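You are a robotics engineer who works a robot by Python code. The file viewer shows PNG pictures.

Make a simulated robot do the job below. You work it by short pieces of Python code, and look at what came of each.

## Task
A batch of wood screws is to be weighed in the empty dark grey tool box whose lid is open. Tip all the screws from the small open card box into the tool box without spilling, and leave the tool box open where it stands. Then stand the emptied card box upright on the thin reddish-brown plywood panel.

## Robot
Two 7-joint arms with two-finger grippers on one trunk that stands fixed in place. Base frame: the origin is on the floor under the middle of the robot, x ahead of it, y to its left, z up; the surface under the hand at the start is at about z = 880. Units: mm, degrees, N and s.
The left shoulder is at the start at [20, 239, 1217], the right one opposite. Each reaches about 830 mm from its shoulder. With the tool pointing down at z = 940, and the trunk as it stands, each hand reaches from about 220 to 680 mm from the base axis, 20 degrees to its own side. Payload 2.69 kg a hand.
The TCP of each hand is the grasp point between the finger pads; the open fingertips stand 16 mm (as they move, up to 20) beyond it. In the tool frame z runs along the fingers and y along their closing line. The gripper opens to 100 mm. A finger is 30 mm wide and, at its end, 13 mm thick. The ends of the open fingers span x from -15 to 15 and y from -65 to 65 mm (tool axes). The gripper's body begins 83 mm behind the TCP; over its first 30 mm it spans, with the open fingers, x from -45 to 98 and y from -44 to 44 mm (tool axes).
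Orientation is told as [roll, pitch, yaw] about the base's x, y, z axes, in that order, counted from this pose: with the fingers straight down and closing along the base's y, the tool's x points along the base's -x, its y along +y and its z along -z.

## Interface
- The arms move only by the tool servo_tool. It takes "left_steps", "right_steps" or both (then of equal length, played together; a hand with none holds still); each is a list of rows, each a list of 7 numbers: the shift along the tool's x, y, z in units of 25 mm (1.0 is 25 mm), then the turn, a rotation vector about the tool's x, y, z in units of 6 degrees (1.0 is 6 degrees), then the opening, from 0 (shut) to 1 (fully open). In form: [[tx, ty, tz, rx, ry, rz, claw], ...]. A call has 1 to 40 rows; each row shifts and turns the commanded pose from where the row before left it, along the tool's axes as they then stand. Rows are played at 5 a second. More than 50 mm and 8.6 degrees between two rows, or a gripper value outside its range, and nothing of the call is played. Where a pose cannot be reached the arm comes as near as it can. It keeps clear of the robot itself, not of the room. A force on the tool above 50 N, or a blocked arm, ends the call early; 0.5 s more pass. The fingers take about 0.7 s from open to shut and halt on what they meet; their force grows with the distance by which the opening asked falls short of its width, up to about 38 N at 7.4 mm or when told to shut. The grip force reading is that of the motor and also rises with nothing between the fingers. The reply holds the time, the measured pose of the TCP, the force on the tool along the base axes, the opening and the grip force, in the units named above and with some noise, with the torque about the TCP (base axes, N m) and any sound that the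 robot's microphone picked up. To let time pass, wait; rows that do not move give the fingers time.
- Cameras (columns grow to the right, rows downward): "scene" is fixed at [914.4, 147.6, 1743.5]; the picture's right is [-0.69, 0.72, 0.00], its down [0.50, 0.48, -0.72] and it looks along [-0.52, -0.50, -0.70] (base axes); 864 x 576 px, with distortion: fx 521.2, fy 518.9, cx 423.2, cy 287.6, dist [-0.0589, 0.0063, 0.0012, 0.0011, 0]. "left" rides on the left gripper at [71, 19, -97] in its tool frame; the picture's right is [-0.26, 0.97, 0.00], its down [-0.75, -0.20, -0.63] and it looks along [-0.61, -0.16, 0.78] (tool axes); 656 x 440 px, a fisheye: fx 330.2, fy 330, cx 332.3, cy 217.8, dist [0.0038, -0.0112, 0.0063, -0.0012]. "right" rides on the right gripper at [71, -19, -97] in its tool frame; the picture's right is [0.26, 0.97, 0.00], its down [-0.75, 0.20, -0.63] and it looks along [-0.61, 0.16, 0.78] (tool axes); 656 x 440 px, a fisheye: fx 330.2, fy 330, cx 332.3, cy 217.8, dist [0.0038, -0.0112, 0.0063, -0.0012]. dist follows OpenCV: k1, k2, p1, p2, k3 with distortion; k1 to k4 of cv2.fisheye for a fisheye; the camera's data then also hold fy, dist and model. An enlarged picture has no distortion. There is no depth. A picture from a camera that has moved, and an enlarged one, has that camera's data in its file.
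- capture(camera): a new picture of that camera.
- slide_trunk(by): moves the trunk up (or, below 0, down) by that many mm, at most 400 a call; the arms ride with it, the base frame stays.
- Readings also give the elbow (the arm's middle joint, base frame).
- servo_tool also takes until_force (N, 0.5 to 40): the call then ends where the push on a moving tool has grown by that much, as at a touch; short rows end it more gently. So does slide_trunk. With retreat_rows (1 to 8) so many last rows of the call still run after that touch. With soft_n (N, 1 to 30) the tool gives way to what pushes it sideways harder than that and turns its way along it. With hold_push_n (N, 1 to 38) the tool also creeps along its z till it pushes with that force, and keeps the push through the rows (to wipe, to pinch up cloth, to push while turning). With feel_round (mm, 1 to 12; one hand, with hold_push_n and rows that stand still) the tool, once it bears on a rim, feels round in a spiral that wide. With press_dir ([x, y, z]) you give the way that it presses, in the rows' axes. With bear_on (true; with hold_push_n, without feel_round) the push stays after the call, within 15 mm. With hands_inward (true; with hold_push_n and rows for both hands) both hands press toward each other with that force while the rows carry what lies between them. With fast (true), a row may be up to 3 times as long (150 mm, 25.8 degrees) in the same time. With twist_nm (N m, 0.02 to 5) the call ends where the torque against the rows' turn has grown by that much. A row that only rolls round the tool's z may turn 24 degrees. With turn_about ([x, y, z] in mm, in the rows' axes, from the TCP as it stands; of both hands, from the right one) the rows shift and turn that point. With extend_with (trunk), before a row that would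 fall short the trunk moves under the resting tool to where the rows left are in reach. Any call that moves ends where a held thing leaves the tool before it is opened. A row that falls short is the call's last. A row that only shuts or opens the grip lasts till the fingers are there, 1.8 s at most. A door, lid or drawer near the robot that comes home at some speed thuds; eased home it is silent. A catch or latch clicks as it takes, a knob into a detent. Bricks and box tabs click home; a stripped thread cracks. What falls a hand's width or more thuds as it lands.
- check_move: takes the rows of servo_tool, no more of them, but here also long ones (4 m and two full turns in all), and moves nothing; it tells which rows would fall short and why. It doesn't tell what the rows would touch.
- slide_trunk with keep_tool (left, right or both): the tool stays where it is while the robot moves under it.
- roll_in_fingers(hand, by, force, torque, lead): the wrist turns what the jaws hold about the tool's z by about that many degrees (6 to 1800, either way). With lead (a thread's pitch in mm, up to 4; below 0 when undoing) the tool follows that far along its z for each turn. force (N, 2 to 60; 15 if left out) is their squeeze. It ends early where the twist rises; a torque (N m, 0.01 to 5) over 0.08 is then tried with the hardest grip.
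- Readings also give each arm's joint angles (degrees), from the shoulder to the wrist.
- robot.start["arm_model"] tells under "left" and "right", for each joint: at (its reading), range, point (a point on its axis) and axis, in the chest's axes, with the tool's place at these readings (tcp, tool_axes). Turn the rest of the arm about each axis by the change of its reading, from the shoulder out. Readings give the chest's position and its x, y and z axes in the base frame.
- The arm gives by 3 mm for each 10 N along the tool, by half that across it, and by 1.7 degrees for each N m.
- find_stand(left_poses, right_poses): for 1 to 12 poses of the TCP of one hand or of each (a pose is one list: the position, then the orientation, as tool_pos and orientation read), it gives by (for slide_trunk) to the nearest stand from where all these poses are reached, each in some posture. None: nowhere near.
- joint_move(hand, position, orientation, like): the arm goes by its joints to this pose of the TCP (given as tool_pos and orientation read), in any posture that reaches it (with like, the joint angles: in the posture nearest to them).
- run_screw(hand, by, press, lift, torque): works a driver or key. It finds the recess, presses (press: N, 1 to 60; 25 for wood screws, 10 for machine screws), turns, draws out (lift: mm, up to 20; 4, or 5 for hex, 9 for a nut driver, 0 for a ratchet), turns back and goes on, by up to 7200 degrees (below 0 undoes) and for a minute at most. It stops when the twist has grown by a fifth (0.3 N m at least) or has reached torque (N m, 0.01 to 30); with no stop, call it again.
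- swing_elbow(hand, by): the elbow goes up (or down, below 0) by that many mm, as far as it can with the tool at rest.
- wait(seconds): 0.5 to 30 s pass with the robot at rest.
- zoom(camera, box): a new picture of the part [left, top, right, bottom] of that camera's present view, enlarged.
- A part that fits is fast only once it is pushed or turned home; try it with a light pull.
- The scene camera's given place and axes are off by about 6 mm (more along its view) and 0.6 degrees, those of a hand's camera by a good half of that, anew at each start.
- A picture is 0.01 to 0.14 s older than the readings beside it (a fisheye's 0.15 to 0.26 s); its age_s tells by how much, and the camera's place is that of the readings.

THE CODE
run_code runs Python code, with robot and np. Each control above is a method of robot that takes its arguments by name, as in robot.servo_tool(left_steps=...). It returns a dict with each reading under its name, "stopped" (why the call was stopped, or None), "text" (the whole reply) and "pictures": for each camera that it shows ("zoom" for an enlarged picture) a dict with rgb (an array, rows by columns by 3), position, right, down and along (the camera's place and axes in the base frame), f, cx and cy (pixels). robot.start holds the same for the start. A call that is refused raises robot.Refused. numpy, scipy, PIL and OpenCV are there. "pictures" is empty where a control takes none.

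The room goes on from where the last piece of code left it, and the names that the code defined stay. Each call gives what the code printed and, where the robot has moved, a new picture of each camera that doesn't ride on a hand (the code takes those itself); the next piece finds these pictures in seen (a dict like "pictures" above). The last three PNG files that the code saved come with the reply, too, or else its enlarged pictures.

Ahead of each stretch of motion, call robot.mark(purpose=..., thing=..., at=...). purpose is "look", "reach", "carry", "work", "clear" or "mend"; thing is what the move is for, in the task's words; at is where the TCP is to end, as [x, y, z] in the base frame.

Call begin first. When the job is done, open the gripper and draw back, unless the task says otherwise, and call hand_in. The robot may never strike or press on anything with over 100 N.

Request:
begin()

```text
The code runs in /workdir/runs/start0.
time_s: 0.0
left_tool_pos: [432.7, -24.8, 1380.2]
left_orientation: [0.1, 0.1, 0.0]
left_ft_force: [0.1, -0.1, 0.7]
left_ft_torque: [0.04, -0.02, 0.01]
left_opening: 99.9
left_grasp_force: 0.1
left_joint angles: [153.3, -16.2, 32.3, 42.1, -2.5, -106.4, 35.0]
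left_elbow: [178.8, 134.3, 1478.3]
right_tool_pos: [359.5, -376.2, 1350.0]
right_orientation: [0.2, 1.5, -0.1]
right_ft_force: [0.1, -0.1, -0.3]
right_ft_torque: [0.01, -0.02, -0.02]
right_opening: 99.9
right_grasp_force: 0.0
right_joint angles: [171.9, -7.7, -35.0, 87.8, 10.8, -90.4, -34.3]
right_elbow: [88.6, -212.9, 1531.1]
trunk travel left (down, up): [-444.0, 246.0]
chest position: [21.8, -1.0, 1215.4]
chest axes: [[0.9999, -0.0002, -0.0172], [0.0002, 1.0, 0.0001], [0.0172, -0.0001, 0.9999]]
at 0 s; pictures: scene
```

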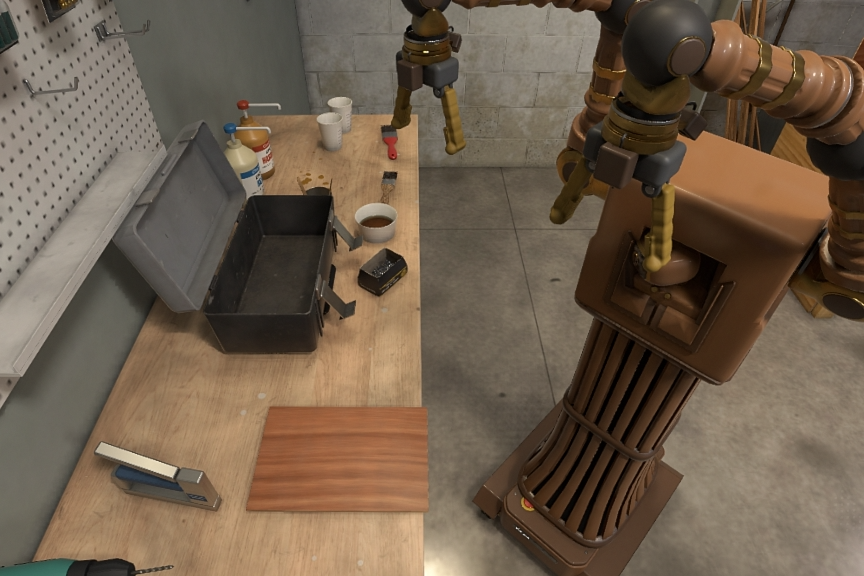

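```python
from PIL import Image
import json
def save(p,name):
    Image.fromarray(np.asarray(p['rgb']).astype(np.uint8)).save(name)
print({k:(v if k not in('pictures','arm_model','text') else '...') for k,v in robot.start.items()})
print(robot.start['arm_model'])
z1=robot.zoom(camera='scene',box=[335,225,435,315])['pictures']['zoom']; save(z1,'z1.png')
print({k:v for k,v in z1.items() if k!='rgb'}, z1['rgb'].shape)
L0=robot.capture(camera='left')['pictures']['left']; save(L0,'l0.png')
R0=robot.capture(camera='right')['pictures']['right']; save(R0,'r0.png')
print({k:v for k,v in L0.items() if k!='rgb'})
print({k:v for k,v in R0.items() if k!='rgb'})
S0=robot.start['pictures']['scene']
print({k:v for k,v in S0.items() if k!='rgb'})
```

```text
{'stopped': None, 'text': '...', 'time_s': 0.0, 'left_tool_pos': [432.7, -24.8, 1380.2], 'left_orientation': [0.1, 0.1, 0.0], 'left_ft_force': [0.1, -0.1, 0.7], 'left_ft_torque': [0.04, -0.02, 0.01], 'left_opening': 99.9, 'left_grasp_force': 0.1, 'left_joint angles': [153.3, -16.2, 32.3, 42.1, -2.5, -106.4, 35.0], 'left_elbow': [178.8, 134.3, 1478.3], 'right_tool_pos': [359.5, -376.2, 1350.0], 'right_orientation': [0.2, 1.5, -0.1], 'right_ft_force': [0.1, -0.1, -0.3], 'right_ft_torque': [0.01, -0.02, -0.02], 'right_opening': 99.9, 'right_grasp_force': 0.0, 'right_joint angles': [171.9, -7.7, -35.0, 87.8, 10.8, -90.4, -34.3], 'right_elbow': [88.6, -212.9, 1531.1], 'trunk travel left (down, up)': [-444.0, 246.0], 'chest position': [21.8, -1.0, 1215.4], 'chest axes': [[0.9999, -0.0002, -0.0172], [0.0002, 1.0, 0.0001], [0.0172, -0.0001, 0.9999]], 'pictures': '...', 'arm_model': '...'}
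{'left': {'at': [153.26, -16.16, 32.31, 42.09, -2.45, -106.36, 35.01], 'range': [[-66.0, 170.0], [-23.0, 147.0], [-147.0, 147.0], [2.0, 144.0], [-164.0, 164.0], [-115.0, 115.0], [-172.0, 172.0]], 'point': [[-1.0, 169.9, 0.4], [-1.0, 238.9, 0.4], [39.4, 212.0, 84.1], [154.2, 134.0, 264.5], [221.1, 87.3, 321.8], [378.3, -24.2, 383.7], [380.1, -24.1, 328.8]], 'axis': [[0.0, -1.0, 0.0001], [-0.9007, 0.0, 0.4345], [-0.4173, 0.2783, -0.8651], [0.5837, 0.8117, -0.0204], [-0.7766, 0.5507, -0.3061], [-0.573, -0.8193, -0.0203], [-0.0327, -0.0019, 0.9995]], 'slides': [False, False, False, False, False, False, False], 'tcp': [385.0, -23.8, 178.8], 'tool_axes': [[-0.9995, -0.0004, -0.0327], [-0.0005, 1.0, 0.0019], [0.0327, 0.0019, -0.9995]]}, 'right': {'at': [171.93, -7.75, -35.03, 87.83, 10.77, -90.43, -34.26], 'range': [[-66.0, 170.0], [-23.0, 147.0], [-147.0, 147.0], [2.0, 144.0], [-164.0, 164.0], [-115.0, 115.0], [-172.0, 172.0]], 'point': [[-1.0, -169.7, 0.4], [-1.0, -238.7, 0.4], [10.9, -225.7, 95.5], [62.8, -212.1, 316.7], [144.1, -261.1, 347.1], [311.3, -375.1, 349.7], [311.8, -375.0, 294.7]], 'axis': [[0.0, -1.0, 0.0001], [0.9924, 0.0, -0.1234], [0.1223, 0.1348, 0.9833], [0.5561, 0.8113, -0.1804], [0.8261, -0.5633, 0.013], [-0.5633, -0.8262, -0.0065], [0.0083, 0.0023, -1.0]], 'slides': [False, False, False, False, False, False, False], 'tcp': [313.0, -374.7, 144.7], 'tool_axes': [[-1.0, 0.0004, -0.0083], [0.0004, 1.0, 0.0023], [0.0083, 0.0023, -1.0]]}}
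{'position': array([ 914.4,  147.6, 1743.5]), 'right': array([-0.6913,  0.7226,  0.    ]), 'down': array([ 0.5035,  0.4817, -0.7173]), 'along': array([-0.5183, -0.4958, -0.6968]), 'f': 3310.4, 'cx': 675.3, 'cy': 400.6, 'age_s': 0.076} (576, 864, 3)
{'position': array([ 361. ,   -5.4, 1479. ]), 'right': array([0.2566, 0.9665, 0.0012]), 'down': array([ 0.7525, -0.2006,  0.6274]), 'along': array([ 0.6066, -0.1601, -0.7787]), 'f': 330.2, 'cx': 332.3, 'cy': 217.8, 'fy': 330.0, 'dist': array([ 0.0038, -0.0112,  0.0063, -0.0012]), 'model': 'fisheye', 'age_s': 0.257}
{'position': array([ 291.9, -395.2, 1448.6]), 'right': array([-0.2556,  0.9667,  0.0096]), 'down': array([0.7676, 0.1969, 0.6099]), 'along': array([ 0.5877,  0.1633, -0.7924]), 'f': 330.2, 'cx': 332.3, 'cy': 217.8, 'fy': 330.0, 'dist': array([ 0.0038, -0.0112,  0.0063, -0.0012]), 'model': 'fisheye', 'age_s': 0.22}
{'position': array([ 914.4,  147.6, 1743.5]), 'right': array([-0.6913,  0.7226,  0.    ]), 'down': array([ 0.5035,  0.4817, -0.7173]), 'along': array([-0.5183, -0.4958, -0.6968]), 'f': 521.2, 'cx': 423.2, 'cy': 287.6, 'fy': 518.9, 'dist': array([-0.0589,  0.0063,  0.0012,  0.0011,  0.    ]), 'model': 'radial', 'age_s': 0.076}
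at 0 s; pictures: z1.png, l0.png, r0.png
```

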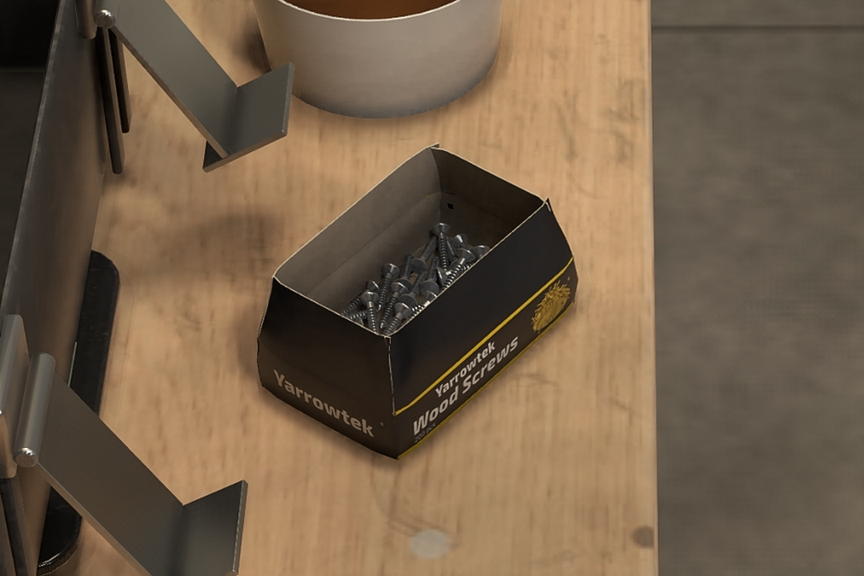

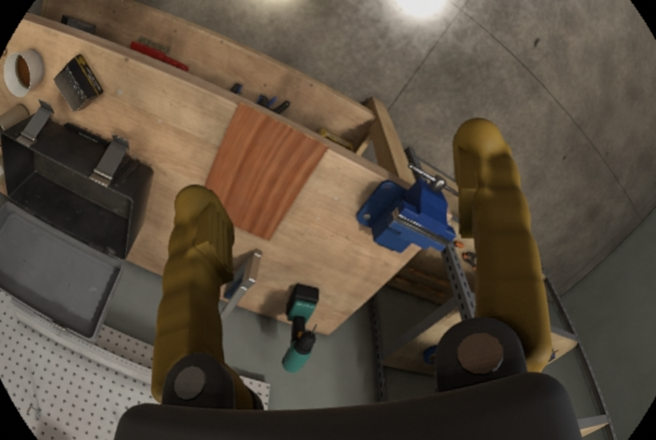

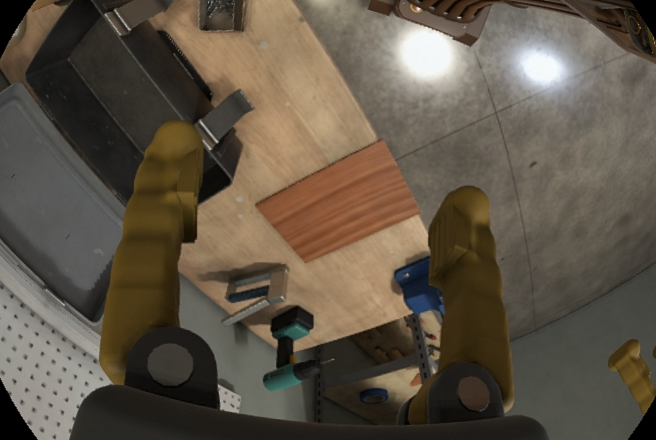

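```python
import cv2
from scipy.spatial.transform import Rotation as Rot
from scipy.optimize import least_squares
def camR(p): return np.array([p['right'],p['down'],p['along']],float)
def K(p): return np.array([[p['f'],0,p['cx']],[0,p.get('fy',p['f']),p['cy']],[0,0,1.]])
def ray(p,uv):
    uv=np.array(uv,float).reshape(-1,1,2)
    m=p.get('model')
    if m=='fisheye': n=cv2.fisheye.undistortPoints(uv,K(p),np.array(p['dist'],float))
    elif m=='radial': n=cv2.undistortPoints(uv,K(p),np.array(p['dist'],float))
    else: n=cv2.undistortPoints(uv,K(p),None)
    n=n.reshape(-1,2); d=np.c_[n,np.ones(len(n))]@camR(p)
    return d/np.linalg.norm(d,axis=1)[:,None]
def proj(p,X):
    X=np.array(X,float).reshape(-1,3); c=(X-p['position'])@camR(p).T
    m=p.get('model')
    if m=='fisheye':
        r=np.hypot(c[:,0],c[:,1]); th=np.arctan2(r,c[:,2]); k=p['dist']
        td=th*(1+k[0]*th**2+k[1]*th**4+k[2]*th**6+k[3]*th**8)
        return np.c_[p['f']*td*c[:,0]/r+p['cx'],p['fy']*td*c[:,1]/r+p['cy']]
    d=np.array(p['dist'],float) if m=='radial' else None
    return cv2.projectPoints(c,np.zeros(3),np.zeros(3),K(p),d)[0].reshape(-1,2)
def onz(p,uv,z):
    d=ray(p,uv); t=(z-p['position'][2])/d[:,2]
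    return p['position']+d*t[:,None]
def tri(obs):
    A=np.zeros((3,3));b=np.zeros(3)
    for p,uv in obs:
        d=ray(p,uv)[0];M=np.eye(3)-np.outer(d,d);A+=M;b+=M@p['position']
    X=np.linalg.solve(A,b)
    return X,[float(np.linalg.norm(np.cross(ray(p,uv)[0],X-p['position']))) for p,uv in obs]
np.set_printoptions(precision=1,suppress=True)
print('box bottom',onz(z1,[(399,459),(262,387),(575,301)],880))
print('panel',onz(S0,[(269,406),(427,407),(428,511),(247,510)],885))
print('edge',onz(S0,[(418,120),(420,300),(423,570)],880))
z2=robot.zoom(camera='scene',box=[100,100,430,370])['pictures']['zoom']; save(z2,'z2.png')
zl=robot.zoom(camera='left',box=[20,30,140,130])['pictures']['zoom']; save(zl,'zl.png')
zr=robot.zoom(camera='right',box=[170,0,280,73])['pictures']['zoom']; save(zr,'zr.png')
for z in (z2,zl,zr): print({k:v for k,v in z.items() if k!='rgb'}, z['rgb'].shape)
```

```text
box bottom [[ 364.6 -518.9  880. ]
 [ 374.2 -584.2  880. ]
 [ 259.  -533.   880. ]]
panel [[ 719.  -450.9  885. ]
 [ 509.  -230.2  885. ]
 [ 654.1  -90.7  885. ]
 [ 862.7 -307.2  885. ]]
edge [[ -343.6 -1082.    880. ]
 [  307.2  -443.5   880. ]
 [  725.3   -34.1   880. ]]
{'position': array([ 914.4,  147.6, 1743.5]), 'right': array([-0.7,  0.7,  0. ]), 'down': array([ 0.5,  0.5, -0.7]), 'along': array([-0.5, -0.5, -0.7]), 'f': 1072.7, 'cx': 769.1, 'cy': 401.7, 'age_s': 0.076} (576, 864, 3)
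{'position': array([ 361. ,   -5.4, 1479. ]), 'right': array([0.3, 1. , 0. ]), 'down': array([ 0.8, -0.2,  0.6]), 'along': array([ 0.6, -0.2, -0.8]), 'f': 632.4, 'cx': 1084.2, 'cy': 751.9, 'age_s': 0.257} (656, 656, 3)
{'position': array([ 291.9, -395.2, 1448.6]), 'right': array([-0.3,  1. ,  0. ]), 'down': array([0.8, 0.2, 0.6]), 'along': array([ 0.6,  0.2, -0.8]), 'f': 1383.9, 'cx': 892.0, 'cy': 1254.6, 'age_s': 0.22} (656, 656, 3)
at 0 s; pictures: z2.png, zl.png, zr.png
```

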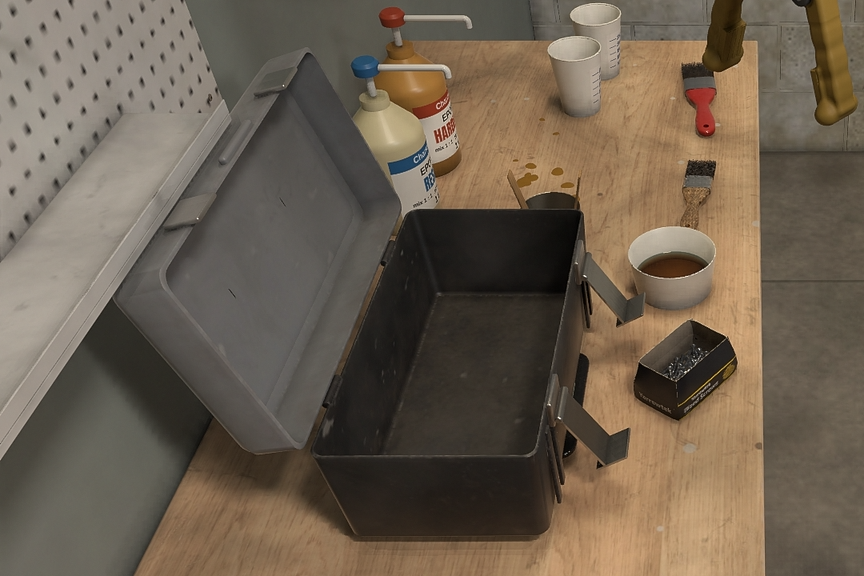

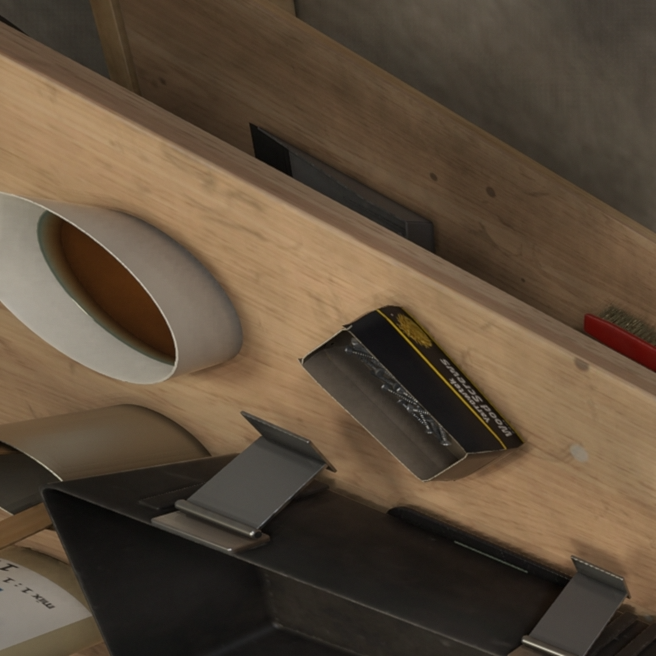

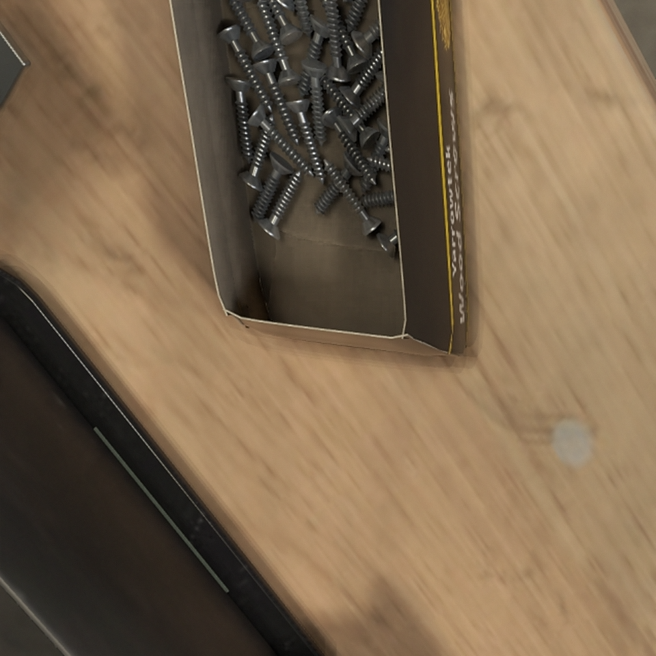

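```python
pts={'A':[(z1,(390,337)),(zl,(466,456)),(zr,(405,336))],
'B':[(z1,(274,276)),(zl,(423,480)),(zr,(226,313))],
'C':[(z1,(436,146)),(zl,(301,360))],
'D':[(z1,(548,200)),(zl,(347,327))],
"A'":[(z1,(399,459)),(zl,(523,443)),(zr,(462,354))],
"D'":[(z1,(575,301)),(zl,(398,307))],
'spot':[(z1,(431,544)),(zl,(578,452)),(zr,(572,442))],
'p1':[(S0,(269,406)),(R0,(256,205))],
'p2':[(S0,(427,407)),(R0,(384,140)),(L0,(239,102))],
'p3':[(S0,(428,511)),(R0,(420,213)),(L0,(327,148))],
'p4':[(S0,(247,510)),(R0,(305,262)),(L0,(270,240))],
}
for k,o in pts.items():
    X,e=tri(o);print(k,X,np.array(e))
z3=robot.zoom(camera='right',box=[10,0,270,260])['pictures']['zoom']; save(z3,'z3.png')
z4=robot.zoom(camera='left',box=[0,80,200,280])['pictures']['zoom']; save(z4,'z4.png')
z5=robot.zoom(camera='scene',box=[180,180,380,365])['pictures']['zoom']; save(z5,'z5.png')
```

```text
A [ 362.2 -524.2  933.4] [2.8 3.6 3.4]
B [ 369.2 -577.6  932.4] [3.5 5.3 4.1]
C [ 277.2 -585.8  933.8] [3.8 3.8]
D [ 270.4 -532.   934.8] [3.6 3.6]
A' [ 368.2 -518.   880.1] [3.  4.2 5. ]
D' [ 262.5 -528.3  883.3] [1.6 1.6]
spot [ 386.6 -479.9  876.2] [2.7 4.1 3.7]
p1 [ 718.2 -446.9  886.4] [2.8 2.8]
p2 [ 507.7 -230.5  880.9] [1.5 2.4 3.1]
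p3 [652.2 -92.9 878.2] [0.4 1.3 1.1]
p4 [ 862.8 -306.1  876.7] [4.9 2.2 6.7]
at 0 s; pictures: z3.png, z4.png, z5.png
```

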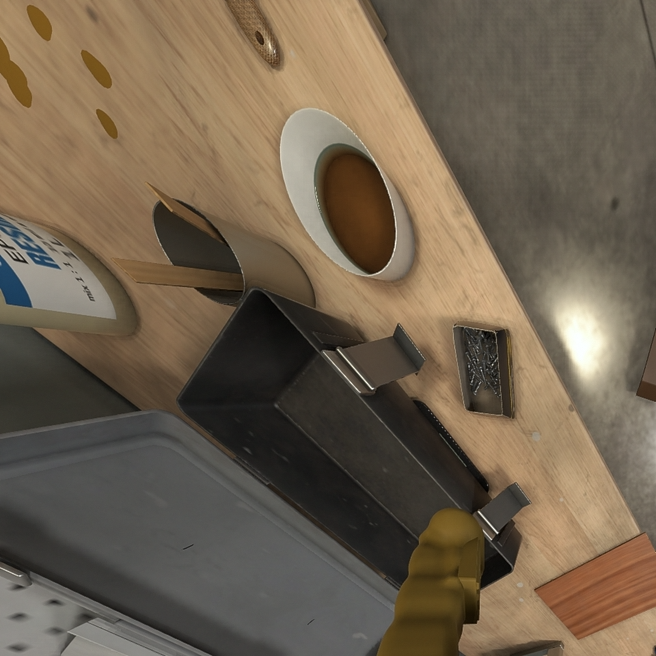

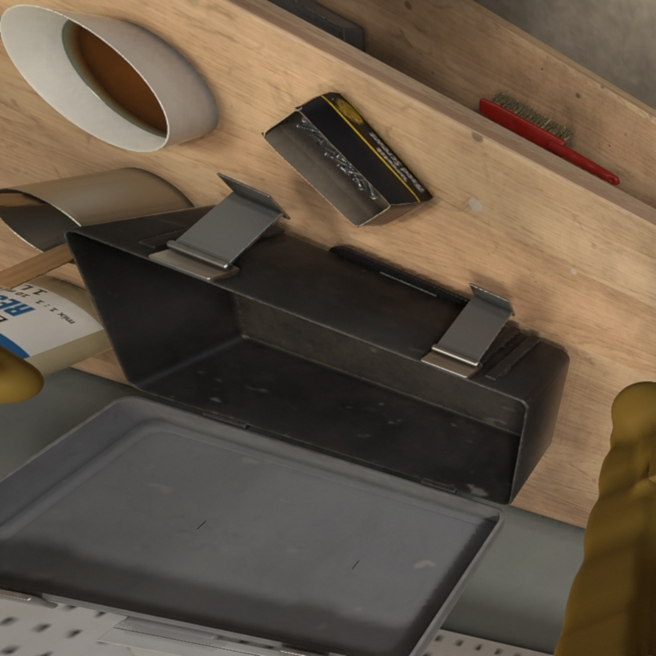

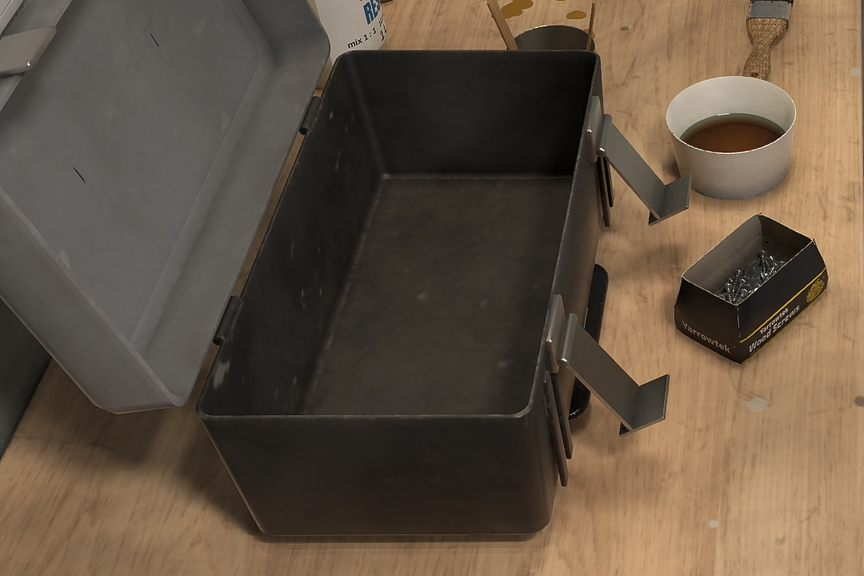

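```python
pts={'T1':[(z5,(528,415)),(z4,(527,402)),(z3,(514,570))],
'T2':[(z5,(198,415)),(z4,(511,503))],
'T3':[(z5,(341,52)),(z4,(133,388)),(z3,(178,401))],
'T4':[(z5,(598,53)),(z4,(67,234)),(z3,(255,290))],
'ln1':[(z5,(668,375)),(z4,(473,284)),(z3,(516,483))],
'ln2':[(z5,(664,420)),(z4,(510,302)),(z3,(530,503))],
'lf1':[(z5,(691,176)),(z4,(219,174)),(z3,(399,324))],
'lf2':[(z5,(688,210)),(z4,(274,197)),(z3,(425,360))],
'cup':[(z5,(731,115)),(z4,(85,77)),(z3,(338,192))],
'lidmark1':[(z5,(155,40)),(z4,(202,525)),(z3,(187,547))],
'lidmark2':[(z5,(81,175)),(z4,(356,564)),(z3,(311,621))],
'floorc':[(z5,(385,176)),(z4,(242,336)),(z3,(275,404))],
'A':[(z1,(390,337)),(z3,(501,413))],
'B':[(z1,(274,276)),(z3,(464,410))],
'C':[(z1,(436,146)),(z3,(453,324))],
'D':[(z1,(548,200)),(z3,(495,330))],
}
P={}
for k,o in pts.items():
    X,e=tri(o);P[k]=X;print(k,X,np.array(e))
print(robot.start['text'])
```

```text
T1 [ 578.1 -471.6 1018.7] [3.1 5.8 3.9]
T2 [ 719.8 -615.3 1016.5] [7.5 7.5]
T3 [ 440.8 -892.4 1019.3] [5.9 5.9 1.5]
T4 [ 304.4 -744.3 1025.5] [3.9 6.2 6.2]
ln1 [ 453.6 -494.   944.9] [4.2 6.2 3.3]
ln2 [ 482.5 -467.1  943.5] [3.  4.5 3.5]
lf1 [ 294.3 -652.4  945.3] [3.5 4.9 4.3]
lf2 [ 323.4 -624.5  942.9] [4.2 5.9 4.9]
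cup [ 199.1 -710.5  925.3] [3.6 4.8 4. ]
lidmark1 [ 585.  -862.5 1114.1] [5.5 7.7 2.7]
lidmark2 [ 691.5 -757.5 1112.7] [5.9 7.1 1.6]
floorc [ 441.5 -874.6  906.8] [3.8 6.2 3.5]
A [ 360.6 -526.7  934.7] [2.4 2.4]
B [ 370.1 -578.8  938.4] [3. 3.]
C [ 277.5 -590.9  936.5] [2.5 2.5]
D [ 269.2 -538.6  935.1] [2.3 2.3]
time_s: 0.0
left_tool_pos: [432.7, -24.8, 1380.2]
left_orientation: [0.1, 0.1, 0.0]
left_ft_force: [0.1, -0.1, 0.7]
left_ft_torque: [0.04, -0.02, 0.01]
left_opening: 99.9
left_grasp_force: 0.1
left_joint angles: [153.3, -16.2, 32.3, 42.1, -2.5, -106.4, 35.0]
left_elbow: [178.8, 134.3, 1478.3]
right_tool_pos: [359.5, -376.2, 1350.0]
right_orientation: [0.2, 1.5, -0.1]
right_ft_force: [0.1, -0.1, -0.3]
right_ft_torque: [0.01, -0.02, -0.02]
right_opening: 99.9
right_grasp_force: 0.0
right_joint angles: [171.9, -7.7, -35.0, 87.8, 10.8, -90.4, -34.3]
right_elbow: [88.6, -212.9, 1531.1]
trunk travel left (down, up): [-444.0, 246.0]
chest position: [21.8, -1.0, 1215.4]
chest axes: [[0.9999, -0.0002, -0.0172], [0.0002, 1.0, 0.0001], [0.0172, -0.0001, 0.9999]]
at 0 s; pictures: none, as the robot has not moved
```

```python
zh=robot.zoom(camera='scene',box=[520,60,760,290])['pictures']['zoom']; save(zh,'zh.png')
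zh2=robot.zoom(camera='scene',box=[350,0,520,170])['pictures']['zoom']; save(zh2,'zh2.png')
zr2=robot.zoom(camera='right',box=[140,0,260,50])['pictures']['zoom']; save(zr2,'zr2.png')
```

```text
at 0 s; pictures: zh.png, zh2.png, zr2.png
```

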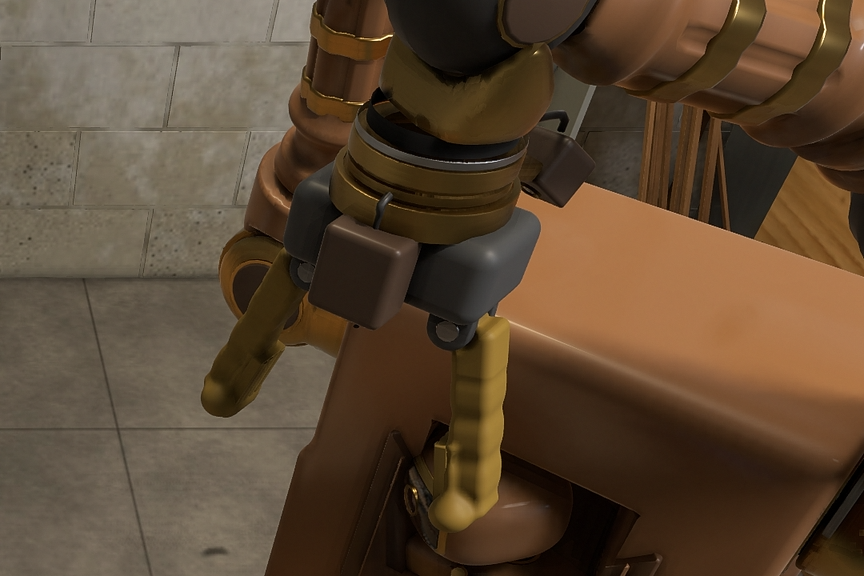

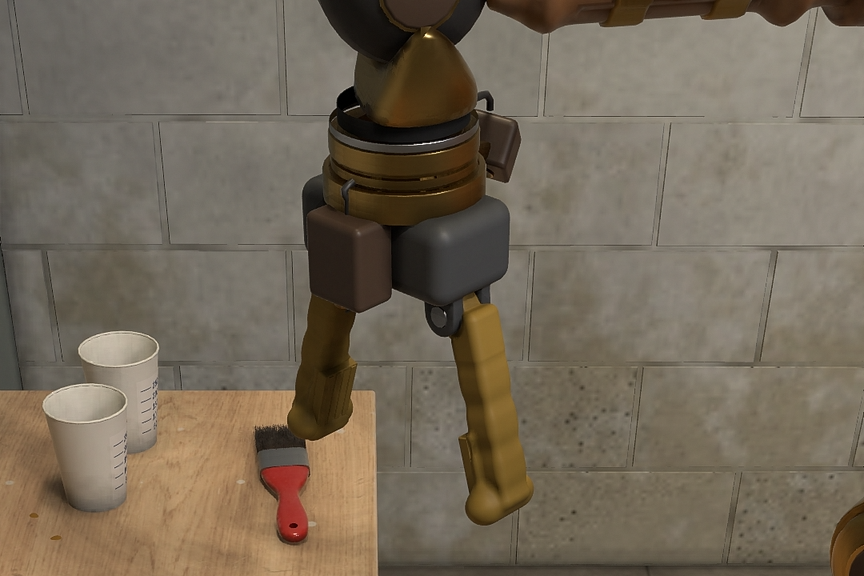

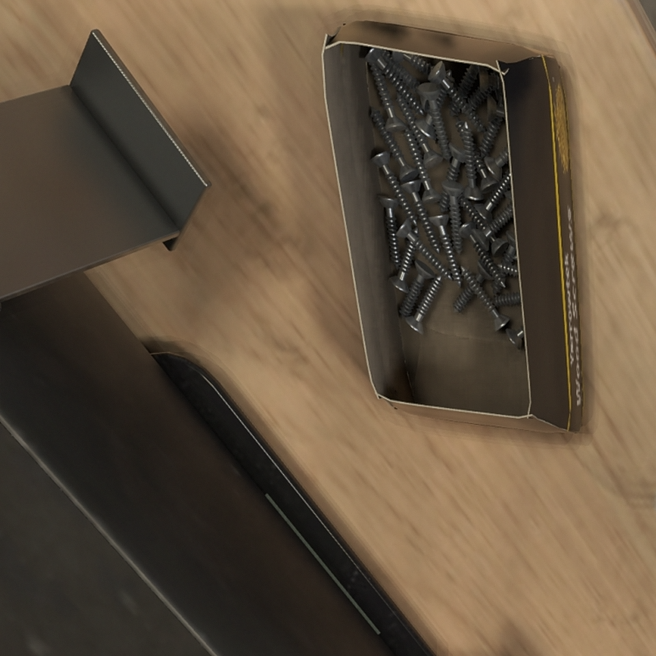

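```python
obs={'A':[(z1,(390,337)),(zl,(466,456)),(zr,(405,336)),(zr2,(529,416))],
'B':[(z1,(274,276)),(zl,(423,480)),(zr,(226,313)),(zr2,(379,398))],
'C':[(z1,(436,146)),(zl,(301,360)),(zr2,(326,38))],
'D':[(z1,(548,200)),(zl,(347,327)),(zr2,(501,65))],
"A'":[(z1,(399,459)),(zl,(523,443)),(zr,(462,354)),(zr2,(580,432))],
"Am":[(z1,(394,414)),(zr,(451,352)),(zr2,(569,429))],
"Dm":[(z1,(573,258)),(zr2,(545,57)),(zl,(378,309))],
"D'":[(z1,(575,301)),(zl,(398,307)),(zr2,(556,58))],
'spot':[(z1,(431,544)),(zl,(578,452)),(zr,(572,442))],
'p1':[(S0,(269,406)),(R0,(256,205)),(z3,(536,590))],
'p2':[(S0,(427,407)),(R0,(384,140)),(L0,(239,102)),(z3,(646,533))],
'p3':[(S0,(428,511)),(R0,(420,213)),(L0,(327,148))],
'p4':[(S0,(247,510)),(R0,(305,262)),(L0,(270,240)),(z3,(580,640))],
'lf1':[(z1,(292,63)),(zl,(242,412)),(zr2,(95,30))],
'lf2':[(z1,(286,135)),(zl,(309,441)),(zr2,(208,184))],
'lf3':[(z1,(205,170)),(zl,(336,471)),(zr2,(170,250))],
}
for k in ['T1','T2','T3','T4','ln1','ln2','cup','lidmark1','lidmark2','floorc']: obs[k]=pts[k]
def camid(p):
    return int(np.argmin([np.linalg.norm(p['position']-q['position']) for q in (S0,L0,R0)]))
def adj(p,c):
    q=dict(p);Rm=Rot.from_rotvec(np.radians(c[3:])).as_matrix()
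    q['position']=p['position']+c[:3]
    for k in('right','down','along'): q[k]=Rm@p[k]
    return q
B0=np.diag([-1,1,-1.])
def Rori(o): return Rot.from_euler('xyz',o,degrees=True).as_matrix()@B0
def ori(R): return Rot.from_matrix(R@B0.T).as_euler('xyz',degrees=True)
st=robot.start
names=list(obs); X0=np.array([tri(obs[k])[0] for k in names])
def res(v):
    c=v[:18].reshape(3,6);X=v[18:-3].reshape(-1,3);ty,tz,zt=v[-3:];r=[]
    for k,x in zip(names,X):
        for p,uv in obs[k]:
            q=adj(p,c[camid(p)]);d=ray(q,uv)[0]
            s=0.6 if p['f']>1300 else 1.5
            if k[0]=='T' or k in('cup','floorc'): s=4
            r+=list(np.cross(d,x-q['position'])/s)
        if k in("A'","D'",'spot'): r.append((x[2]-zt)/1.0)
        if k in('p1','p2','p3','p4'): r.append((x[2]-zt-5)/2.0)
    for h,p,uvs in(('right',zh2,[(498,503),(320,418)]),('left',zh,[(465,508),(224,395)])):
        q=adj(p,c[0])
        for sg,uv in zip((1,-1),uvs):
            x=np.array(st[h+'_tool_pos'])+Rori(st[h+'_orientation'])@np.array([0,sg*ty,tz])
            r+=list(np.cross(ray(q,uv)[0],x-q['position'])/2.0)
    r+=[(ty-58)/2,(tz-9)/3,(zt-880)/3]
    r+=list(c[0,:3]/5)+list(c[0,3:]/0.5)+list(c[1:,:3].ravel()/2.5)+list(c[1:,3:].ravel()/0.3)
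    return np.array(r)
sol=least_squares(res,np.r_[np.zeros(18),X0.ravel(),58,9,880],loss='soft_l1')
Cc=sol.x[:18].reshape(3,6);np.set_printoptions(precision=2,suppress=True);print(Cc,sol.x[-3:],sol.cost)
P=dict(zip(names,sol.x[18:-3].reshape(-1,3)))
e1=np.array([1,1,0])/2**.5;e2=np.array([1,-1,0])/2**.5
for k in names: print(k,P[k].round(1),round(P[k]@e1),round(P[k]@e2))
```

```text
[[-7.03  0.02 -6.58  0.11  0.08  0.56]
 [-0.39  0.18  2.97 -0.21 -0.16 -0.1 ]
 [-1.39  2.19  0.36  0.15  0.02 -0.14]] [ 60.8   10.41 879.51] 30.96231167335808
A [ 362.2 -523.6  933.6] -114 626
B [ 369.9 -576.9  933.7] -146 669
C [ 277.2 -590.9  931.4] -222 614
D [ 269.9 -537.5  932.1] -189 571
A' [ 368.6 -517.3  880.6] -105 626
Am [ 367.4 -517.   902.9] -106 625
Dm [ 262.9 -532.1  902.1] -190 562
D' [ 261.8 -533.1  879.3] -192 562
spot [ 387.1 -478.5  878.9] -65 612
p1 [ 717.1 -441.9  884.1] 195 820
p2 [ 507.3 -229.4  885.2] 196 521
p3 [650.1 -92.7 884.4] 394 525
p4 [ 858.9 -301.7  884.1] 394 821
lf1 [ 293.7 -653.1  946.2] -254 669
lf2 [ 322.6 -623.7  944.9] -213 669
lf3 [ 345.  -646.3  927.8] -213 701
T1 [ 577.9 -470.3 1020.1] 76 741
T2 [ 720.1 -612.9 1019.1] 76 943
T3 [ 441.3 -896.7 1016.3] -322 946
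T4 [ 304.2 -746.8 1023.1] -313 743
ln1 [ 453.6 -493.1  947.6] -28 669
ln2 [ 482.1 -464.8  945.6] 12 670
cup [ 199.1 -711.8  924. ] -363 644
lidmark1 [ 585.8 -864.4 1112.3] -197 1025
lidmark2 [ 691.9 -757.4 1112.3] -46 1025
floorc [ 442.  -877.4  904.1] -308 933
at 0 s; pictures: none, as the robot has not moved
```

```python
AM=st['arm_model']['right']
chestP=np.array(st['chest position']);chestA=np.array(st['chest axes']).T
lo,hi=np.array(AM['range']).T; q0=np.array(AM['at'])
def fk(q,full=False):
    R=np.eye(3);t=np.zeros(3);pl=[]
    for i in range(7):
        a=np.array(AM['axis'][i]);a=a/np.linalg.norm(a);p=np.array(AM['point'][i])
        pl.append(R@p+t)
        Ri=Rot.from_rotvec(a*np.radians(q[i]-q0[i])).as_matrix()
        t=R@(p-Ri@p)+t;R=R@Ri
    p=chestP+chestA@(R@np.array(AM['tcp'])+t);Rt=chestA@R@np.array(AM['tool_axes']).T
    if full: return p,Rt,np.array([chestP+chestA@x for x in pl])
    return p,Rt
print(fk(q0,True))
def ik(p,R,qs,w=0.02):
    def f(q):
        pp,RR=fk(q);return np.r_[pp-p,np.degrees(Rot.from_matrix(RR@R.T).as_rotvec())*3,w*(q-qs)]
    s=least_squares(f,np.clip(qs,lo+1.01,hi-1.01),bounds=(lo+1,hi-1));return s.x,np.linalg.norm(s.fun[:6])
def Rtool(head,pitch,roll=0):
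    # camera on top at roll 0; pitch = degrees below horizontal; roll about tool z
    h=np.array([np.cos(np.radians(head)),np.sin(np.radians(head)),0]);Z=np.array([0,0,1.])
    c,s=np.cos(np.radians(pitch)),np.sin(np.radians(pitch))
    z=c*h-s*Z;x=s*h+c*Z;y=np.cross(z,x)
    return np.c_[x,y,z]@Rot.from_euler('z',roll,degrees=True).as_matrix()
HB=8.5;hb=np.array([np.cos(np.radians(HB)),np.sin(np.radians(HB)),0]);nb=np.array([-hb[1],hb[0],0])
boxc=np.array([319.8,-557.2,879.5])
pg=boxc-8*hb+[0,0,28];Rg=Rtool(HB,25)
rng=np.random.default_rng(0)
def sols(p,R,n=30):
    out=[]
    for i in range(n):
        q,e=ik(p,R,rng.uniform(lo,hi),0.003)
        if e<1: out.append(q)
    out.sort(key=lambda q:q[0])
    for q in out: print(q.round(0),'elbow',fk(q,True)[2][3].round(0))
print('grasp');sols(pg,Rg)
print('pour');sols(np.array([511,-681,1110.]),Rtool(0,0,180))
print('place');sols(np.array([675,-269,913.]),Rtool(0,25))
```

```text
(array([ 337.18, -375.78, 1354.66]), array([[-1.  ,  0.  , -0.01],
       [ 0.  ,  1.  ,  0.  ],
       [ 0.01,  0.  , -1.  ]]), array([[  20.77, -170.7 , 1215.8 ],
       [  20.76, -239.7 , 1215.79],
       [  34.3 , -226.71, 1310.68],
       [  90.  , -213.14, 1530.97],
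       [ 171.8 , -262.16, 1559.96],
       [ 339.01, -376.2 , 1559.67],
       [ 338.56, -376.09, 1504.67]]))
grasp
[-30. 111. 129. 105.  93. -58.   3.] elbow [  82. -549. 1287.]
[-28. 110. 128. 105.  92. -57.   3.] elbow [  79. -550. 1287.]
[  -2.   10. -111.  105.   67.   88.  -63.] elbow [  21. -322.  903.]
[ 28.   5. -89. 105.  40. 114. -82.] elbow [ 168. -296.  933.]
[ 38. 105.  81. 105.  75. -36.   6.] elbow [ -16. -559. 1255.]
[ 44. 105.  77. 105.  74. -35.   7.] elbow [ -23. -559. 1251.]
[  56.  106.   68.  105. -111.   31. -171.] elbow [ -37. -557. 1241.]
[  60.  106.   65.  105. -112.   30. -170.] elbow [ -42. -556. 1238.]
[  66.  107.   61.  105. -116.   28. -168.] elbow [ -51. -555. 1232.]
[ 100.  118.   43.  105. -163.   16. -131.] elbow [-108. -533. 1170.]
[ 102.   42.  -42.  105.  -61.   96. -166.] elbow [ 247. -470. 1243.]
[102. 119.  42. 105.  10. -15.  55.] elbow [-112. -531. 1164.]
[113. 125.  41. 105. -27. -17.  87.] elbow [-129. -513. 1129.]
[ 113.   50.  -41.  105.  -69.   85. -171.] elbow [ 206. -500. 1270.]
[139. 146.  46. 105.  99.  42. -57.] elbow [-131. -437. 1009.]
[139. 146.  46. 105.  99.  42. -57.] elbow [-131. -437. 1009.]
[165.  72. -60. 105.  89. -52.   3.] elbow [  54. -555. 1282.]
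[169.  73. -63. 105.  87. -50.   3.] elbow [  47. -556. 1280.]
pour
[ -54.   90. -146.   72. -129.   27.   42.] elbow [  49. -562. 1206.]
[ -54.   90. -146.   72.   51.  -27. -138.] elbow [  49. -562. 1206.]
[  14.   48. -146.   72.   95.   44.  122.] elbow [  93. -490. 1023.]
[  14.   48. -146.   72.   95.   44.  122.] elbow [  93. -490. 1023.]
[  25.   38. -135.   72. -102.  -57.  -58.] elbow [ 140. -455. 1006.]
[  25.   38. -135.   72.   78.   58.  121.] elbow [ 142. -454. 1005.]
[  32.   33. -127.   72.   68.   66.  119.] elbow [ 175. -433. 1007.]
[  37.   30. -123.   72. -117.  -70.  -64.] elbow [ 193. -422. 1011.]
[  45.   90.  114.   72.   50.  -27. -137.] elbow [  49. -562. 1205.]
[  65.   90.   95.   72.   51.  -27. -137.] elbow [  49. -562. 1205.]
[  72.   21.  -88.   72. -163.  -94.  -91.] elbow [ 297. -382. 1125.]
[  81.   90.   79.   72.   51.  -27. -137.] elbow [  49. -562. 1205.]
[ 88.  24. -72.  72.  -5.  95.  73.] elbow [ 304. -395. 1196.]
[ 112.   36.  -48.   72.  140.  -85. -131.] elbow [ 260. -446. 1289.]
[145.  71. -14.  72. -92.  46.  30.] elbow [ 100. -547. 1281.]
[ 153.   90.    6.   72.   51.  -27. -138.] elbow [  49. -562. 1207.]
[ 157.   87.   -1.   72. -122.   29.   39.] elbow [  54. -562. 1218.]
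[ 157.   88.   -0.   72.   55.  -28. -140.] elbow [  52. -562. 1213.]
[ 162.   92.    0.   72. -135.   25.   46.] elbow [  46. -562. 1196.]
place
[ 35.  27. 146.  79.   4.  39.  39.] elbow [ 209. -372.  988.]
[ 38.  31. 139.  79.   4.  39.  47.] elbow [ 215. -387. 1003.]
[ 56.  40. 105.  79.   1.  38.  78.] elbow [ 246. -425. 1075.]
[ 58.  40. 102.  79.   1.  38.  80.] elbow [ 248. -426. 1080.]
[ 73.  40.  78.  79.  -0.  38. 100.] elbow [ 271. -426. 1131.]
[ 76.  40.  73.  79.  -1.  38. 104.] elbow [ 276. -424. 1141.]
[ 90.  33.  46.  79.  -3.  38. 128.] elbow [ 303. -396. 1196.]
[  94.  -22.  -39.   79.   -4.   43. -134.] elbow [ 328. -136. 1213.]
[  94.  -22.  -39.   79.   -4.   43. -134.] elbow [ 328. -136. 1213.]
[ 98.  24.  29.  79.  -4.  39. 146.] elbow [ 321. -360. 1230.]
[ 99.  22.  25.  79.  -4.  39. 151.] elbow [ 325. -348. 1237.]
[ 101.   -9.  -17.   79.   -5.   42. -158.] elbow [ 340. -200. 1249.]
[ 102.   -4.  -11.   79.   -5.   42. -165.] elbow [ 342. -222. 1255.]
at 0 s; pictures: none, as the robot has not moved
```

```python
from scipy.spatial.transform import Slerp
def rows_from(p,R,poses):
    out=[]
    for pp,RR,c in poses:
        d=R.T@(pp-p)/25;rv=np.degrees(Rot.from_matrix(R.T@RR).as_rotvec())/6
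        out.append([float(x) for x in (*d,*rv,c)]);p,R=pp,RR
    return out
def cur(r): return np.array(r['right_tool_pos'],float),Rori(r['right_orientation'])
p0,R0m=cur(st)
print(R0m, ori(Rg))
ppre=pg-85*Rg[:,2]+[0,0,12]
qpre,e=ik(ppre,Rg,np.array([145,62,-50,110,100,-65,5.]),0.02);print(ppre,qpre,e,fk(qpre,True)[2][3])
for s in np.linspace(0,1,9):
    p,R,pl=fk(q0+(qpre-q0)*s,True);print(round(s,2),p.round(0),'z',R[:,2],'x',R[:,0],'elb',pl[3].round(0))
rv=Rot.from_matrix(Rg@R0m.T).as_rotvec();print(np.degrees(np.linalg.norm(rv)),rv/np.linalg.norm(rv))
for s in np.linspace(0,1,5):
    R=Rot.from_rotvec(rv*s).as_matrix()@R0m;print(s,'z',R[:,2],'x',R[:,0])
```

```text
[[-1.    0.   -0.03]
 [ 0.    1.    0.  ]
 [ 0.03  0.   -1.  ]] [   0.    65.  -171.5]
[ 235.7  -569.77  955.42] [144.74  58.71 -66.66 111.43  92.63 -79.43   5.61] 0.0030352470387381165 [ 113.57 -529.37 1326.7 ]
0.0 [ 337. -376. 1355.] z [-0.01  0.   -1.  ] x [-1.    0.    0.01] elb [  90. -213. 1531.]
0.12 [ 347. -391. 1308.] z [ 0.04  0.29 -0.96] x [-0.98  0.2   0.02] elb [ 107. -262. 1527.]
0.25 [ 355. -406. 1265.] z [ 0.13  0.52 -0.85] x [-0.9   0.41  0.11] elb [ 123. -309. 1515.]
0.38 [ 360. -426. 1223.] z [ 0.26  0.67 -0.7 ] x [-0.76  0.58  0.27] elb [ 135. -356. 1496.]
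0.5 [ 361. -451. 1180.] z [ 0.43  0.72 -0.54] x [-0.56  0.68  0.47] elb [ 142. -399. 1470.]
0.62 [ 352. -481. 1132.] z [ 0.6   0.68 -0.42] x [-0.3   0.68  0.67] elb [ 144. -439. 1439.]
0.75 [ 331. -514. 1078.] z [ 0.76  0.55 -0.35] x [-0.03  0.56  0.83] elb [ 140. -475. 1404.]
0.88 [ 293. -546. 1018.] z [ 0.87  0.36 -0.35] x [0.23 0.35 0.91] elb [ 130. -505. 1366.]
1.0 [ 236. -570.  955.] z [ 0.9   0.13 -0.42] x [0.42 0.06 0.91] elb [ 114. -529. 1327.]
172.57930966210597 [ 0.53  0.04 -0.85]
0.0 z [-0.03  0.   -1.  ] x [-1.    0.    0.03]
0.25 z [ 0.07  0.39 -0.92] x [-0.81  0.57  0.17]
0.5 z [ 0.37  0.58 -0.73] x [-0.33  0.81  0.48]
0.75 z [ 0.71  0.48 -0.52] x [0.17 0.61 0.78]
1.0 z [ 0.9   0.13 -0.42] x [0.42 0.06 0.91]
at 0 s; pictures: none, as the robot has not moved
```

```python
def boxpts(x,y,z,n=5):
    g=np.stack(np.meshgrid(np.linspace(*x,n),np.linspace(*y,n),np.linspace(*z,n)),-1).reshape(-1,3);return g
def cyl(r,z0,z1,n=6):
    a=np.linspace(0,2*np.pi,16,endpoint=False)
    return np.array([[r*np.cos(t),r*np.sin(t),z] for z in np.linspace(z0,z1,n) for t in a])
HAND=np.r_[boxpts((-15,15),(-50,50),(-80,20)),boxpts((-45,45),(-46,46),(-115,-83)),boxpts((45,100),(-44,20),(-125,-78)),cyl(48,-250,-113,10)]
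def cardpts(Rg_,pg_):
    out=[]
    for L,W,H in((54,32.5,0),(54,32.5,23),(47,27,53)):
        for a in np.linspace(-1,1,5):
            for b in(-1,0,1): out.append(boxc+a*L*hb+b*W*nb+[0,0,H])
    return (np.array(out)-pg_)@Rg_
CARD=cardpts(Rg,pg)
lip_t=Rg.T@(boxc+47*hb+[0,0,53]-pg)
print('lip',lip_t)
def d_aabb(E,l,h): return np.linalg.norm(np.maximum(np.maximum(np.array(l)-E,E-np.array(h)),0),axis=1)
OBS=[((-322,738,880),(78,746,1022)),((-322,940,880),(78,960,1300)),((-322,738,880),(-312,946,1022)),((72,738,880),(78,946,1022)),
 ((-256,722,985),(-210,742,1028)),((-30,722,985),(14,742,1028)),((-256,667,925),(-210,705,965)),((-30,667,925),(14,705,965)),((-256,690,950),(-210,730,1000)),((-30,690,950),(14,730,1000)),
 ((-420,590,880),(-308,700,935)),((-450,700,880),(-330,820,1090))]
def clear(p,R,pts_):
    W=p+pts_@R.T;E=np.c_[W@e1,W@e2,W[:,2]]
    d=[d_aabb(E,*o).min() for o in OBS];return round(min(d)),int(np.argmin(d))
def ease(s): return s*s*(3-2*s)
def trap(n,a=0.25):
    t=(np.arange(n)+.5)/n;v=np.minimum(1,np.minimum(t,1-t)/a);return np.cumsum(v)/v.sum()
def bez(Pn,s):
    Pn=[np.array(x,float) for x in Pn]
    while len(Pn)>1: Pn=[a*(1-s)+b*s for a,b in zip(Pn[:-1],Pn[1:])]
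    return Pn[0]
def slerp(Ra,Rb,s): return Rot.from_rotvec(Rot.from_matrix(Rb@Ra.T).as_rotvec()*s).as_matrix()@Ra
# transit
T1=[(bez([p0,p0+[-40,-80,-130],ppre+[-25,0,110],ppre],s),slerp(R0m,Rg,s),1-0.14*s) for s in trap(27,0.2)]
rows=rows_from(p0,R0m,T1);A=np.array(rows);print(np.linalg.norm(A[:,:3],axis=1).max()*25,np.linalg.norm(A[:,3:6],axis=1).max()*6)
print([clear(p,R,HAND) for p,R,c in T1])
print(robot.check_move(right_steps=rows)['text'])
def E(a,b,z): return a*e1+b*e2+[0,0,z]
for pit,ro in((25,0),(25,-45),(28,-90),(30,-135),(28,-160),(20,-172),(10,-175),(0,-175)):
    R=Rtool(HB,pit,ro);l=E(-120,858,0);p=l-R@lip_t
    for z in range(1030,1200,2):
        p[2]=z
        if clear(p,R,np.r_[HAND,CARD])[0]>=20:break
    u=R@Rg.T@[0,0,1]
    print(pit,ro,p.round(0),'lipz',(p+R@lip_t)[2].round(0),'tip',np.degrees(np.arccos(u[2])).round(0),clear(p,R,np.r_[HAND,CARD]))
```

```text
lip [45.9  -0.   39.28]
24.29944396674459 7.978837946706983
[(338, 5), (333, 5), (324, 5), (313, 5), (300, 5), (286, 5), (275, 5), (265, 4), (249, 8), (232, 8), (208, 11), (185, 11), (167, 11), (155, 11), (137, 11), (117, 11), (100, 11), (95, 11), (86, 8), (74, 6), (60, 6), (51, 6), (48, 6), (39, 10), (31, 10), (26, 10), (25, 10)]
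every row is in reach
25 0 [ 467. -700. 1072.] lipz 1097.0 tip 0.0 (20, 11)
25 -45 [ 478. -731. 1082.] lipz 1095.0 tip 41.0 (21, 11)
28 -90 [ 494. -742. 1068.] lipz 1050.0 tip 79.0 (20, 11)
30 -135 [ 509. -726. 1076.] lipz 1028.0 tip 110.0 (20, 4)
28 -160 [ 510. -709. 1082.] lipz 1025.0 tip 124.0 (21, 4)
20 -172 [ 502. -701. 1104.] lipz 1048.0 tip 134.0 (20, 4)
10 -175 [ 492. -700. 1126.] lipz 1074.0 tip 145.0 (21, 4)
0 -175 [ 484. -701. 1158.] lipz 1112.0 tip 155.0 (20, 11)
at 0 s; pictures: scene
```

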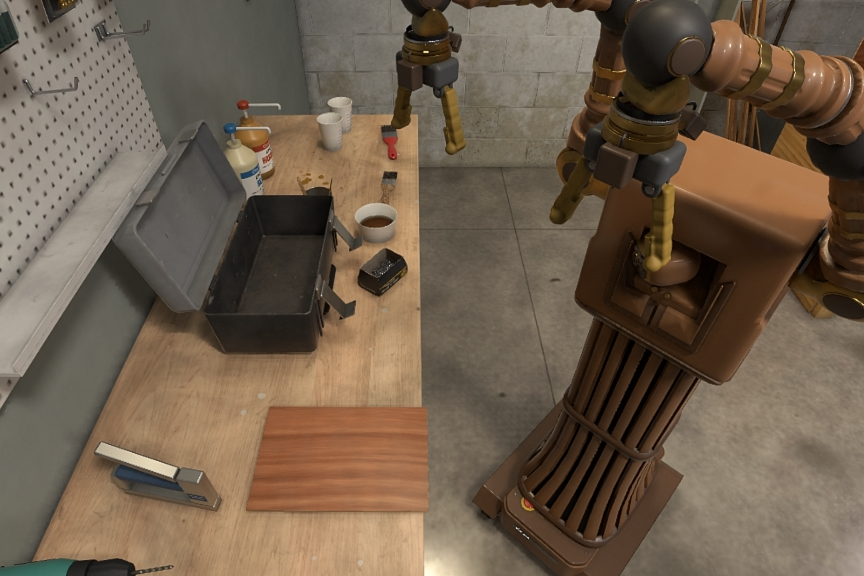

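```python
def tria(o): return tri([(adj(p,Cc[camid(p)]),uv) for p,uv in o])
for k,o in {'stick1':[(z3,(148,183)),(z2,(580,177))],'stick2':[(z3,(115,270)),(z2,(511,173))],'cantop':[(z3,(200,250)),(z2,(553,205))],
 'latchtop':[(z5,(557,297)),(z4,(422,360))],'latchtop_f':[(z5,(595,98)),(z4,(150,257)),(z3,(322,352))]}.items():
    X,e=tria(o);print(k,X,round(X@e1),round(X@e2),np.array(e))
OBS[11]=((-440,730,880),(-330,850,1050))
OBS[10]=((-415,600,880),(-315,695,932))
plift=pg+[-8,0,150]
pc=np.array([480,-690,1085.])
pour=[(np.array([495,-715,1085.]),Rtool(HB,27,-60)),(np.array([505,-722,1082.]),Rtool(HB,30,-120)),(np.array([508,-706,1088.]),Rtool(HB,27,-160)),(np.array([488,-698,1142.]),Rtool(HB,2,-175))]
for hp in (10,20,30):
    Rp=Rtool(hp,25);pp=np.array([683,-266,913.])-8*np.array([np.cos(np.radians(hp)),np.sin(np.radians(hp)),0])
    seq=[(ppre,Rg,.86),(pg,Rg,.86),(plift,Rg,.8),(pc,Rg,.8)]+[(p,R,.8) for p,R in pour]+[(np.array([540,-560,1150.]),Rtool(HB,15,-100),.8),(np.array([640,-340,1050.]),Rtool(hp,25,-10),.8),(pp,Rp,.8)]
    mid=T1[13]
    r=robot.check_move(right_steps=rows_from(p0,R0m,[mid]+seq));print(hp,r['text'],[k for k in r])
    print([clear(p,R,np.r_[HAND,CARD]) for p,R,c in seq])
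q=qpre
for p,R,c in seq:
    q,e=ik(p,R,q,0.02);print(q.round(0),round(e,1),fk(q,True)[2][3].round(0))
```

```text
stick1 [ 252.65 -816.08 1014.73] -398 756 [1.9 1.9]
stick2 [ 322.1  -858.93 1034.23] -380 835 [3.35 3.35]
cantop [ 287.45 -828.24  982.18] -382 789 [1.24 1.24]
latchtop [ 498.99 -543.62 1019.11] -32 737 [0.09 0.09]
latchtop_f [ 340.38 -702.68 1019.2 ] -256 738 [0.42 0.72 0.48]
10 every row is in reach ['stopped', 'text', 'every row is in reach', 'pictures']
[(33, 10), (13, 6), (49, 8), (45, 0), (28, 1), (19, 4), (23, 4), (21, 4), (75, 5), (68, 0), (117, 7)]
20 every row is in reach ['stopped', 'text', 'every row is in reach', 'pictures']
[(33, 10), (13, 6), (49, 8), (45, 0), (28, 1), (19, 4), (23, 4), (21, 4), (75, 5), (55, 0), (81, 7)]
30 every row is in reach ['stopped', 'text', 'every row is in reach', 'pictures']
[(33, 10), (13, 6), (49, 8), (45, 0), (28, 1), (19, 4), (23, 4), (21, 4), (75, 5), (46, 0), (48, 7)]
[145.  59. -67. 111.  93. -79.   6.] 0.0 [ 114. -529. 1327.]
[142.  66. -47. 105.  96. -62.   3.] 0.0 [ 104. -544. 1289.]
[156.  40. -67. 119.  93. -71.  18.] 0.0 [ 124. -469. 1420.]
[128.  45. -44.  66.  93. -66.  58.] 0.0 [ 200. -484. 1331.]
[120.  47. -43.  52.  92. -67.   8.] 0.0 [ 207. -491. 1300.]
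[116.  48. -42.  45.  90. -67. -46.] 0.0 [ 213. -491. 1284.]
[120.  46. -43.  53.  93. -66. -92.] 0.0 [ 215. -484. 1303.]
[ 130.   52.  -38.   63.  105.  -76. -125.] 0.0 [ 176. -505. 1316.]
[145.  35. -34.  91. 105. -54. -61.] 0.0 [ 187. -440. 1409.]
[123.  23.  -9.  83. 101. -45.  30.] 0.0 [ 284. -368. 1354.]
[ 99.  16.   2.  66. 114. -42.  31.] 0.0 [ 331. -330. 1233.]
at 0 s; pictures: scene
```

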